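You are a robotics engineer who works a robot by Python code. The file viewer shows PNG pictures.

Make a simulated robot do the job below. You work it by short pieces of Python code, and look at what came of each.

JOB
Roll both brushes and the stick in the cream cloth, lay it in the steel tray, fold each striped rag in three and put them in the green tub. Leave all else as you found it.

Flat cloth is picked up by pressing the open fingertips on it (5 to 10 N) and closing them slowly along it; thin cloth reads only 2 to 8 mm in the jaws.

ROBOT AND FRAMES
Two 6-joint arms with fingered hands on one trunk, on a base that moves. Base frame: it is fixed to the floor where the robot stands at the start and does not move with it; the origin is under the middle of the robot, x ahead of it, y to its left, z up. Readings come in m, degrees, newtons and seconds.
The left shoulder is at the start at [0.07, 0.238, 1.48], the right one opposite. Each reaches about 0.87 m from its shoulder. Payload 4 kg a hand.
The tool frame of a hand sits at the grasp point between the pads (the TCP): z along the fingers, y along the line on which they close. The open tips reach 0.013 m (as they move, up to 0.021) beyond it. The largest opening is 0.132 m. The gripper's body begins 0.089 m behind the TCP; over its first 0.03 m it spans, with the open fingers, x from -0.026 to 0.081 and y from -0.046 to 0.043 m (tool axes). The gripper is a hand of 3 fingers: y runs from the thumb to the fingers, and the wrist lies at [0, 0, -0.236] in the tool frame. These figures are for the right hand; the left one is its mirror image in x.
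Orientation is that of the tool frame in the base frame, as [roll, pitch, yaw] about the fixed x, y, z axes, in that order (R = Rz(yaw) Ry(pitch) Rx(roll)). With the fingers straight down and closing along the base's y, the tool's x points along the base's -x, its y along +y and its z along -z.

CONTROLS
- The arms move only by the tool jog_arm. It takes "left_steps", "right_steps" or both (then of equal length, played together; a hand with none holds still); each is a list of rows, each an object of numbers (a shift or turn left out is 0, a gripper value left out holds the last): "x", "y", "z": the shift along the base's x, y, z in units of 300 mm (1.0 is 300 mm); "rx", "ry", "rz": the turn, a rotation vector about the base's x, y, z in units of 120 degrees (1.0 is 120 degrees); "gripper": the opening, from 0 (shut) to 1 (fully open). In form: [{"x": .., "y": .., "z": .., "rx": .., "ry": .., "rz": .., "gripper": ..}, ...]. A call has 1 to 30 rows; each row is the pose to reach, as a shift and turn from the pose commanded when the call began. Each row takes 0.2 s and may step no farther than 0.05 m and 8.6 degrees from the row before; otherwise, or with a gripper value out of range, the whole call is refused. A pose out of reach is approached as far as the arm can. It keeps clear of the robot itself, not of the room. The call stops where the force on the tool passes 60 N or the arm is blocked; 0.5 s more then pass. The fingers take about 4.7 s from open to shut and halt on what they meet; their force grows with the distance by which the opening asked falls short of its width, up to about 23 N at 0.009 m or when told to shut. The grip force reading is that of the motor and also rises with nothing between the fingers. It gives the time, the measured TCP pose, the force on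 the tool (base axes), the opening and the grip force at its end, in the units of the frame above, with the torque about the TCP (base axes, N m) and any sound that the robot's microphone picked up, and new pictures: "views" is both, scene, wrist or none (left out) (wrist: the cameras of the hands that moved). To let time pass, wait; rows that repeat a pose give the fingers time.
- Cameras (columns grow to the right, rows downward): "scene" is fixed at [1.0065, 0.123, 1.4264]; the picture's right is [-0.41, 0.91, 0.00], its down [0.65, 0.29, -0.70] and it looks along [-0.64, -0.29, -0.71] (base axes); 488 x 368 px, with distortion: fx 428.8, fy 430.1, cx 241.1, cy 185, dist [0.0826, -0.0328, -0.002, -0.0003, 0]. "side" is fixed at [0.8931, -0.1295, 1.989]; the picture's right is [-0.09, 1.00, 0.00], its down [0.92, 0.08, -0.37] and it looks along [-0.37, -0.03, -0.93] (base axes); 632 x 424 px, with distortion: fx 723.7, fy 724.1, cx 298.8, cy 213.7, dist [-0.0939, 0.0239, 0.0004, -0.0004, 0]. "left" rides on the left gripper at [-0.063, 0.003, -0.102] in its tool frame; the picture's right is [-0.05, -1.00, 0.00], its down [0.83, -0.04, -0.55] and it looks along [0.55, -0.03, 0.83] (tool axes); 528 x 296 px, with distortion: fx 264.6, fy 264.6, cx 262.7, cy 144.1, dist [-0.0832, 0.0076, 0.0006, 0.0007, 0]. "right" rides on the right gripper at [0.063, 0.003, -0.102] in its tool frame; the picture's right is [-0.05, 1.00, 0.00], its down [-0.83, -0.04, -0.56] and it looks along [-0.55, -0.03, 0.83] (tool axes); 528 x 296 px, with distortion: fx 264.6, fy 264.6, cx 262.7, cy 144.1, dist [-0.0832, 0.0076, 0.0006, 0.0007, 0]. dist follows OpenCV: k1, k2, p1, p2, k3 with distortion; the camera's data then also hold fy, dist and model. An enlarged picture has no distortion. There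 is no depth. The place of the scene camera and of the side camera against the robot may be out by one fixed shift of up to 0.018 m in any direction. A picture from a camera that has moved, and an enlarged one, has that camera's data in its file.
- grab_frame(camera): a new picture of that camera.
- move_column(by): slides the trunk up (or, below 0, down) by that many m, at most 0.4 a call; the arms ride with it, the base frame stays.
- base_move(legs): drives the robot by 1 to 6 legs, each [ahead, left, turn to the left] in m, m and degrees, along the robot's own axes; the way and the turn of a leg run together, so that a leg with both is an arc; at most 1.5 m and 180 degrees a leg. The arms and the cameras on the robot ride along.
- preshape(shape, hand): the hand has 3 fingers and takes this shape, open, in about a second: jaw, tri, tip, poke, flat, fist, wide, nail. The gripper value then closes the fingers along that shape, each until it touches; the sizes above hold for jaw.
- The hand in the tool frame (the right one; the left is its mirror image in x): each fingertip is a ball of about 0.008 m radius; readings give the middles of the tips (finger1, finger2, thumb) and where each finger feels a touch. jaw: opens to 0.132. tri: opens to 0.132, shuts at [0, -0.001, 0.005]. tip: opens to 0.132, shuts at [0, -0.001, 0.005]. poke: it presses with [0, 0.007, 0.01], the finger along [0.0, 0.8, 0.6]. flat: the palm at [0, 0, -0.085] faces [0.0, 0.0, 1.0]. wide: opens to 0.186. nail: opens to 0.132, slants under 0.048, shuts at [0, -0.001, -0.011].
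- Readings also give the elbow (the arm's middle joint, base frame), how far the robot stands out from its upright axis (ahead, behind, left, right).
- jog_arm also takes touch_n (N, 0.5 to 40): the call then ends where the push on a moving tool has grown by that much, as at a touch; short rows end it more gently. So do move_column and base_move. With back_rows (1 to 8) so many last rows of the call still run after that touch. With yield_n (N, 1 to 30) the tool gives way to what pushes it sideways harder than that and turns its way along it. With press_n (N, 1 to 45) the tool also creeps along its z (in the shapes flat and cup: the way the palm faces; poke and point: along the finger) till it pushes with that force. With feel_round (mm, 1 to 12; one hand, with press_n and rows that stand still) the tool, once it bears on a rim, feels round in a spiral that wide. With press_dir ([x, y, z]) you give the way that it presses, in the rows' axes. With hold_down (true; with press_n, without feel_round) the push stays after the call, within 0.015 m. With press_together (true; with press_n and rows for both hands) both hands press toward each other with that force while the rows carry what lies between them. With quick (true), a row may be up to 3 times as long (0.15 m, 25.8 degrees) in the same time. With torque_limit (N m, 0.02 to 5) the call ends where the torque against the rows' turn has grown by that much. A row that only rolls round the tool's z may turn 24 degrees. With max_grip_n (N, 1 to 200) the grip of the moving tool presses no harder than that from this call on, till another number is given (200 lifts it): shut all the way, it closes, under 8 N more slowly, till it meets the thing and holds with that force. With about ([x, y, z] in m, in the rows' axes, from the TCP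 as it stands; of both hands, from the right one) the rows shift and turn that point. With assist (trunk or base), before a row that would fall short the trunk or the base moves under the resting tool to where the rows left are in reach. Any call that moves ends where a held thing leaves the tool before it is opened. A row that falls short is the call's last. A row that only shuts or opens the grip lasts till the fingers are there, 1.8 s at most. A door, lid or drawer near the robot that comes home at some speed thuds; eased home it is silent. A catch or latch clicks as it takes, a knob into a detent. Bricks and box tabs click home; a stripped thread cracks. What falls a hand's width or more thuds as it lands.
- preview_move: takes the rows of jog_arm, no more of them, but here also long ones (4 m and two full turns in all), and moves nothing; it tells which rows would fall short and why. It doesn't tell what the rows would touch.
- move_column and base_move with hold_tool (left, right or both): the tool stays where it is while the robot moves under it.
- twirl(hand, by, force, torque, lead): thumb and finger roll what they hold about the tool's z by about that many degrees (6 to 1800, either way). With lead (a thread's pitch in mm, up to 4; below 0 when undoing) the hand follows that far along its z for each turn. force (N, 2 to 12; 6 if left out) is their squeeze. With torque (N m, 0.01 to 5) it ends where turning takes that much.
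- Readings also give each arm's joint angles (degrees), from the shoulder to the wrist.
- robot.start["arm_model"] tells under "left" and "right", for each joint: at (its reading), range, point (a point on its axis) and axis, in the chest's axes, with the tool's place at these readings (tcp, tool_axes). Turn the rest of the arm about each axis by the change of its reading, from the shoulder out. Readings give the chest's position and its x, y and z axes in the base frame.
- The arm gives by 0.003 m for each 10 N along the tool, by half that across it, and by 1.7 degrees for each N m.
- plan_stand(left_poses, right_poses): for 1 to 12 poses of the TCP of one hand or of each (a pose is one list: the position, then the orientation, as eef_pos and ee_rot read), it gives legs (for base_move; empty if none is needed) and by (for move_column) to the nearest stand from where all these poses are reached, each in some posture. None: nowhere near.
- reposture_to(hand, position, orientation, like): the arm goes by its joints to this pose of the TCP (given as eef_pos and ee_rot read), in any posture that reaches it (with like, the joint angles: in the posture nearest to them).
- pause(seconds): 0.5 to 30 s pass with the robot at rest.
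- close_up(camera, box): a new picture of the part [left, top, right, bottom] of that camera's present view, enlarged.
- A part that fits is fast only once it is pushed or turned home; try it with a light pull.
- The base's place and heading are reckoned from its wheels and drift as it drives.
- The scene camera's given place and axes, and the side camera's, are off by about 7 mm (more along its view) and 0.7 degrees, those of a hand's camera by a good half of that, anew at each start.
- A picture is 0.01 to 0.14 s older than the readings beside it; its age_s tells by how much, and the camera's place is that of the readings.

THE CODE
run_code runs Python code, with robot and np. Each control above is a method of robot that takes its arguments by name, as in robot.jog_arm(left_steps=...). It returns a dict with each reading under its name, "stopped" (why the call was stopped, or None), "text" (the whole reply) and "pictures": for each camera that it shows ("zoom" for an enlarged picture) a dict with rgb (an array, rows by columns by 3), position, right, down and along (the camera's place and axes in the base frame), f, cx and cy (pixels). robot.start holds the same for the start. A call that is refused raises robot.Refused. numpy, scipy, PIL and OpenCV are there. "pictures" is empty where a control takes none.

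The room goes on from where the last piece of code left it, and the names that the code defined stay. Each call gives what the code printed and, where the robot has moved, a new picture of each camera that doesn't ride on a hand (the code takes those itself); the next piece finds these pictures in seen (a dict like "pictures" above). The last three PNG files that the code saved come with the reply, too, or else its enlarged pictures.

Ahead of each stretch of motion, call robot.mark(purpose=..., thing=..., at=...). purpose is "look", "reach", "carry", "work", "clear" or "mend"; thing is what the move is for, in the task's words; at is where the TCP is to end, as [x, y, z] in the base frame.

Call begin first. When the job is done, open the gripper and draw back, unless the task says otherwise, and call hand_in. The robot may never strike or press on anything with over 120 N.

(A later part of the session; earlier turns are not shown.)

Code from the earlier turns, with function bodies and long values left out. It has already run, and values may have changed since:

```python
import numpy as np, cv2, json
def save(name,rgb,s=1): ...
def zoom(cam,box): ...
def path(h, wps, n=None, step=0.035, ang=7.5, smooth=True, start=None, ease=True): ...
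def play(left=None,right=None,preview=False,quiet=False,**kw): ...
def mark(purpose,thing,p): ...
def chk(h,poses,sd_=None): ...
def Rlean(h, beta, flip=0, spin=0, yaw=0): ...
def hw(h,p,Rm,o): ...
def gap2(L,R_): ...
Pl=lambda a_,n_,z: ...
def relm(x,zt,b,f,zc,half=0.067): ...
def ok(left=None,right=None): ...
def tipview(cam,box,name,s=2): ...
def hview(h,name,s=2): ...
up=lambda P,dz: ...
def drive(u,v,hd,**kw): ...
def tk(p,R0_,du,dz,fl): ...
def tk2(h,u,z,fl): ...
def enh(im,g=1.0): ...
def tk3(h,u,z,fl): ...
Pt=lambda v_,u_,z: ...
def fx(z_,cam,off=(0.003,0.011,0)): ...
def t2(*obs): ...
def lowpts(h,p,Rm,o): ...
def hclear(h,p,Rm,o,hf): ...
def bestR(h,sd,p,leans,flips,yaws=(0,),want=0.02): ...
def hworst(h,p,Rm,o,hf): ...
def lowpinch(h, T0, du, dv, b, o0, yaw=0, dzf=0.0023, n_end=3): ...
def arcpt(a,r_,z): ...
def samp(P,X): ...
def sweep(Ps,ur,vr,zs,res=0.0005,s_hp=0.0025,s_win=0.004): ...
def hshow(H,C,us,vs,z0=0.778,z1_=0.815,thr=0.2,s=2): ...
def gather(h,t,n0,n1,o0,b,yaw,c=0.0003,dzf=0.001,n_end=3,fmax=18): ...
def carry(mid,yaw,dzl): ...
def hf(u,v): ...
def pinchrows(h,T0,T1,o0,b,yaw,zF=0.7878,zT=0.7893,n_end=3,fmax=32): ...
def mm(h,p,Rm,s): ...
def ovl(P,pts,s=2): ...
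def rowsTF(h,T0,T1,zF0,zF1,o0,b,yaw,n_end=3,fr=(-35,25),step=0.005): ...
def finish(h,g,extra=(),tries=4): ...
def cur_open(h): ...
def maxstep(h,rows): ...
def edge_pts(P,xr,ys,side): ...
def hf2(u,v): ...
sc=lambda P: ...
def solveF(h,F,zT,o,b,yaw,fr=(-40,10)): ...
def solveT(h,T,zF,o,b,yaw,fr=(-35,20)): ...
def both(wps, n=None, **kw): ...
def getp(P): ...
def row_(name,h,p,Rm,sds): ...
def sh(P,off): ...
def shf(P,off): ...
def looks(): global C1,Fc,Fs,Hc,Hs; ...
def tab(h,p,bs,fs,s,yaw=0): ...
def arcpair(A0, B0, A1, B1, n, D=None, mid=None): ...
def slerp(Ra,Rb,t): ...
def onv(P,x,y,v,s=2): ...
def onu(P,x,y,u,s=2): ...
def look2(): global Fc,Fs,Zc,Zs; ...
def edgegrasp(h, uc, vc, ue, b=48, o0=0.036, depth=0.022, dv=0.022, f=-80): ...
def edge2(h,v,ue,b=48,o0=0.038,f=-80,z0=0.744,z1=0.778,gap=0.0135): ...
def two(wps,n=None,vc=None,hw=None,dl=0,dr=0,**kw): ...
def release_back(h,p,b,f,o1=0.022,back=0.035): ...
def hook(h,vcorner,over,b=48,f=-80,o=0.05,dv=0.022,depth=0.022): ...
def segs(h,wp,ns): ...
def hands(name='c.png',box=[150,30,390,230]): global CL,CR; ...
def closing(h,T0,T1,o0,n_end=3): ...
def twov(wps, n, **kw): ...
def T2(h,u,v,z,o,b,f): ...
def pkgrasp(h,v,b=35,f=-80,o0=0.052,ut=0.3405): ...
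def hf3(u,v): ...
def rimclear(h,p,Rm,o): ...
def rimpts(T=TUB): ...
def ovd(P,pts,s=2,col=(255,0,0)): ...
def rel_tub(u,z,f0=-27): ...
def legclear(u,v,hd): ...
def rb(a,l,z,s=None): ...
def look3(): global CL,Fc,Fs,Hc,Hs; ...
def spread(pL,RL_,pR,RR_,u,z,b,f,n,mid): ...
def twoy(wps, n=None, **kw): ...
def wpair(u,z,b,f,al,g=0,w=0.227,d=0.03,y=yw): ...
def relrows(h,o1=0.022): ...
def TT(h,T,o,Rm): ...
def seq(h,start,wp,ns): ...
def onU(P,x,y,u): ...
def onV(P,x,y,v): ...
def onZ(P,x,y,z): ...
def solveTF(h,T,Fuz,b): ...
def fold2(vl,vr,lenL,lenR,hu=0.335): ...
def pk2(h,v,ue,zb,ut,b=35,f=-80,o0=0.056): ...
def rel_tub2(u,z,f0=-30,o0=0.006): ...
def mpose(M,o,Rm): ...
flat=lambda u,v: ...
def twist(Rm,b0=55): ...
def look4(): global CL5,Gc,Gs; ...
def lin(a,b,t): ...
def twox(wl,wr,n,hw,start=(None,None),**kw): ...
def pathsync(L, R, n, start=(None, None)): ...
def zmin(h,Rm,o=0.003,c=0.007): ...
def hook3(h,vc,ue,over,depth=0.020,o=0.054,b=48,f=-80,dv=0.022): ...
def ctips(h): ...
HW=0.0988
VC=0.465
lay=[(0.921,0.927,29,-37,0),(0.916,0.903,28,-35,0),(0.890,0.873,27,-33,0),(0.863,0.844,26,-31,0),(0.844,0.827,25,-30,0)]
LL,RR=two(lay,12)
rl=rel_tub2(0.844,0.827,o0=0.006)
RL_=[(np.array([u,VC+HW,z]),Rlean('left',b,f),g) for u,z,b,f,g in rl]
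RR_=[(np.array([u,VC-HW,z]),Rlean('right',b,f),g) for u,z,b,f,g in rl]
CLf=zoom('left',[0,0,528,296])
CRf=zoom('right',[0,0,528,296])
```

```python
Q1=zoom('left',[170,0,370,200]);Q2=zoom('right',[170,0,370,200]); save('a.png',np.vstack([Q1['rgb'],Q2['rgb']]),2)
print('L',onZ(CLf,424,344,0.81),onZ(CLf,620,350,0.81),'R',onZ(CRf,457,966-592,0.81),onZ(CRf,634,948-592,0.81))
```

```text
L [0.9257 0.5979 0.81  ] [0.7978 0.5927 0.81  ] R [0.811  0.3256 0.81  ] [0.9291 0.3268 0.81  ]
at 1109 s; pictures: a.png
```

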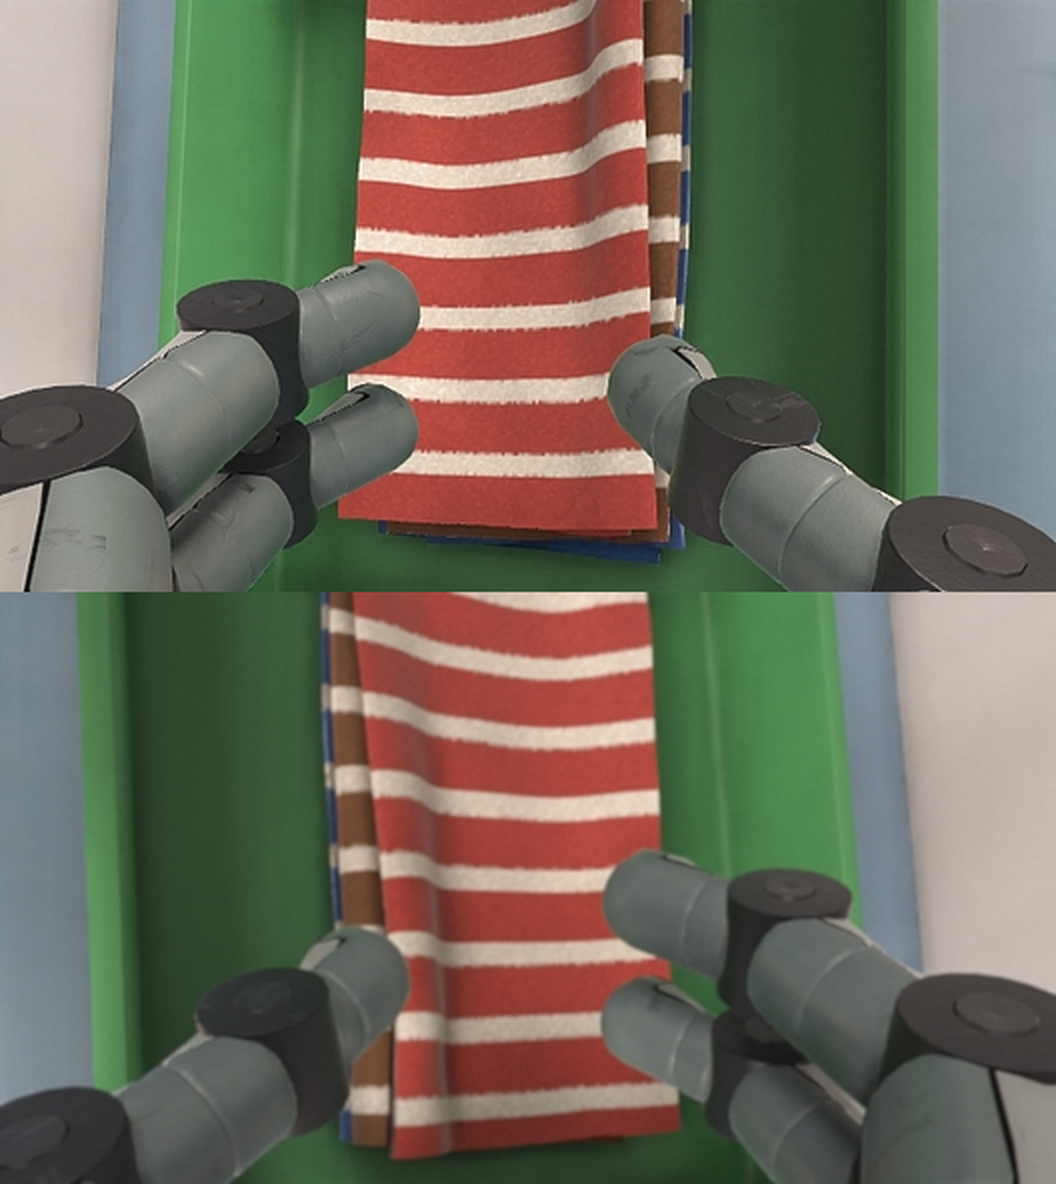

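```python
n=12
EL=path('left',[(np.array([0.70,VC+0.19,1.08]),Rlean('left',35,-35),None)],n); ER=path('right',[(np.array([0.70,VC-0.19,1.08]),Rlean('right',35,-35),None)],n)
gs=np.linspace(0.032,0.10,n+1)[1:]/.132
EL=[(p,Rm,float(g)) for (p,Rm,_),g in zip(EL,gs)]; ER=[(p,Rm,float(g)) for (p,Rm,_),g in zip(ER,gs)]
print(chk('left',EL),chk('right',ER))
assert min(chk('left',EL)[0],chk('right',ER)[0])>0.005
mark('clear','hands away from the green tub',EL[-1][0])
r=play(EL,ER)
CLf=zoom('left',[0,0,528,296]);CRf=zoom('right',[0,0,528,296]); save('c.png',np.vstack([CLf['rgb'],CRf['rgb']]),2)
Za=zoom('side',[60,280,350,424]); Zb=zoom('scene',[0,170,250,368]); save('a.png',Za['rgb'],2); save('b.png',Zb['rgb'],2)
```

```text
(0.014, 'ring', 11) (0.013, 'ring', 11)
left uvz [0.7011 0.6554 1.0802] z [ 0.47 -0.58 -0.67] y [ 0.82 -0.    0.57] open 0.0998 gf 0.0 F [1.3 0.3 2.5] q [2.7, 36.9, 0.0, 129.5, 63.6, -78.1, 19.1]
right uvz [0.7014 0.2749 1.0793] z [ 0.47  0.57 -0.67] y [0.82 0.   0.57] open 0.0998 gf 0.1 F [-1.5 -1.  -0.3] q [2.2, 39.1, 0.0, 129.3, 64.6, -76.6, 19.4]
t 1111.6 stopped None chest [0.224 0.468 1.34 ] base [0.3869, 0.3414, -23.6]
  | left joints allow a turn about the tool's z of: [190.0, -150.0]
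  | right joints allow a turn about the tool's z of: [150.0, -190.0]
at 1112 s; pictures: scene, side, c.png, a.png, b.png
```

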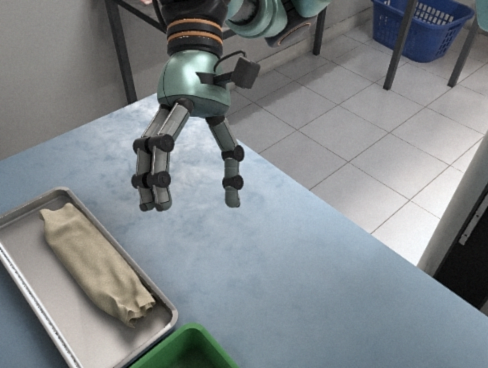

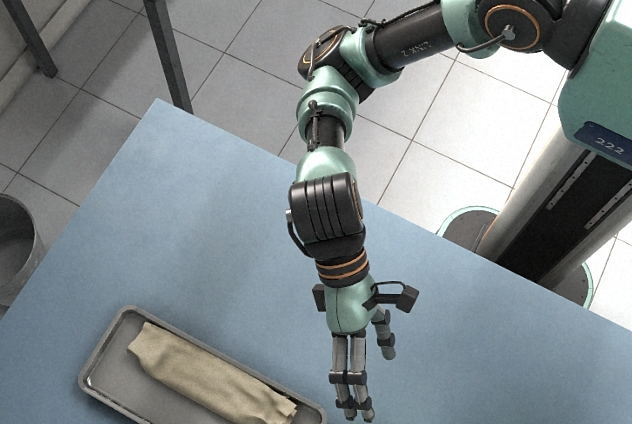

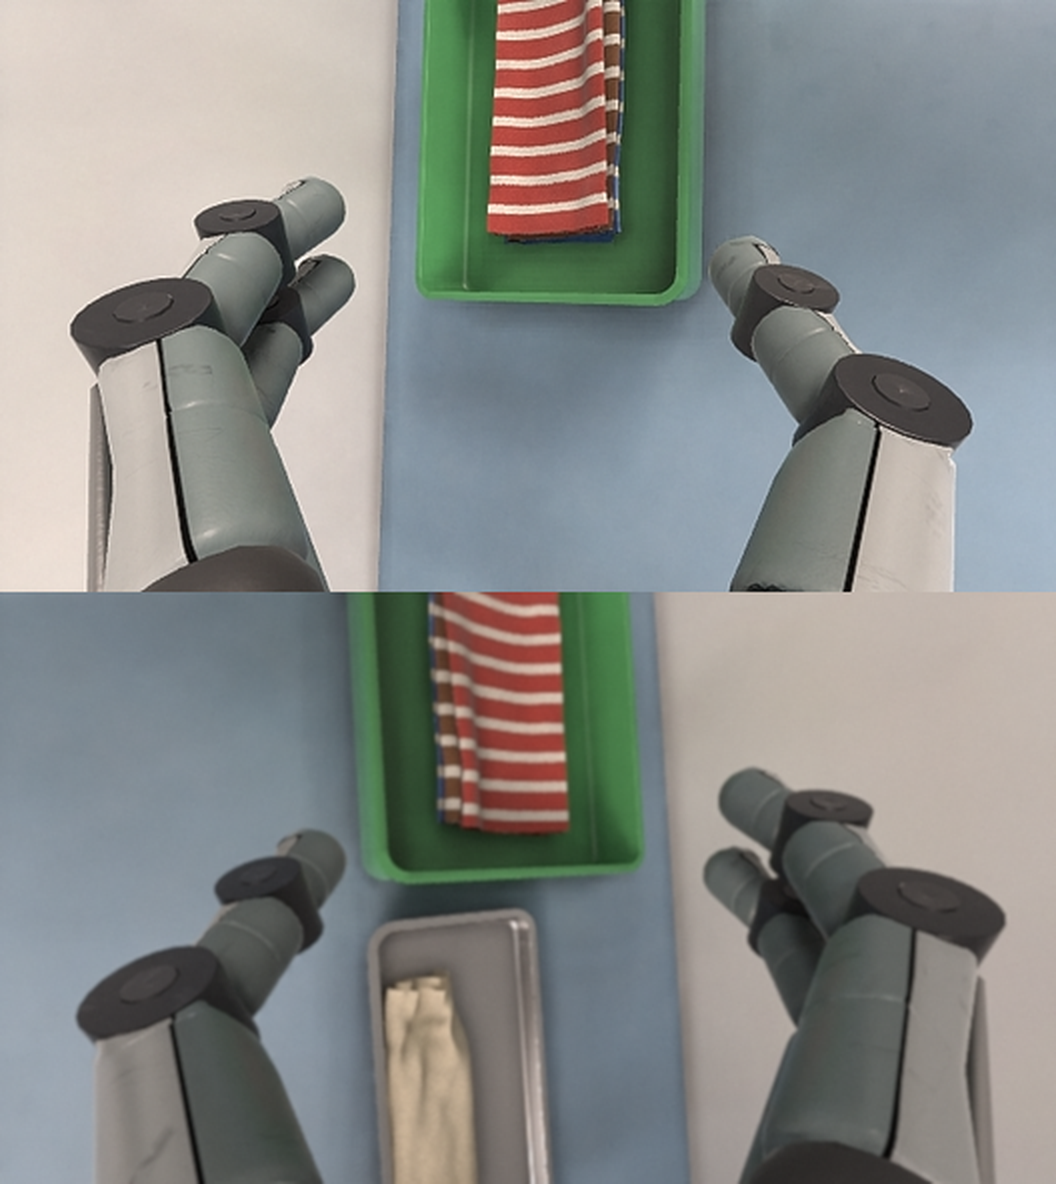

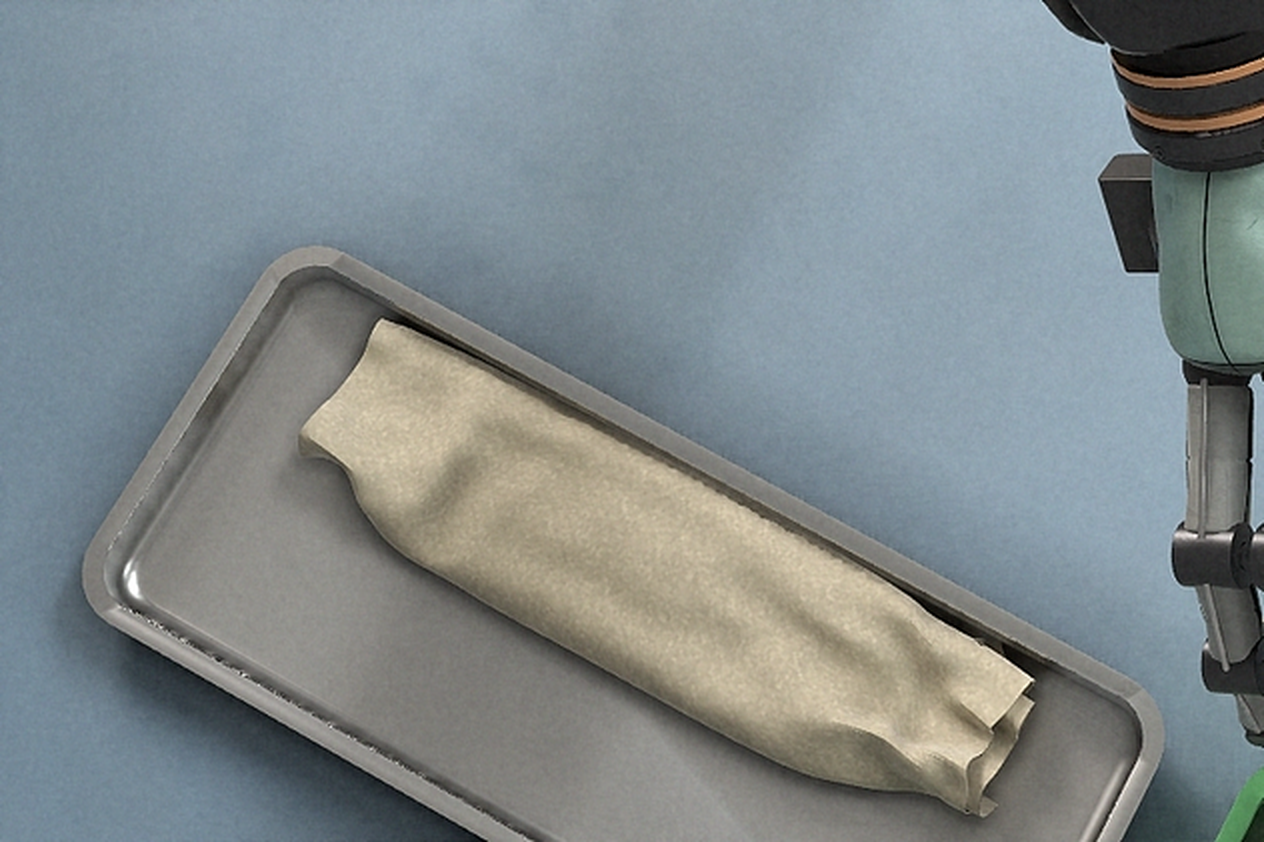

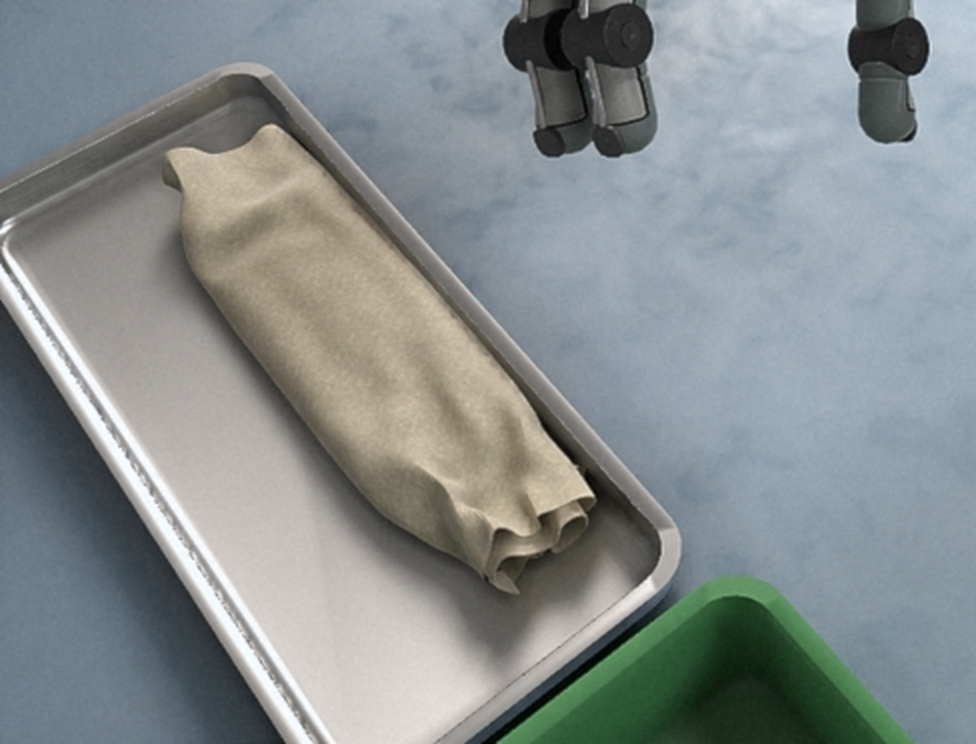

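Request:
hand_in()

```text
Handed in.
```

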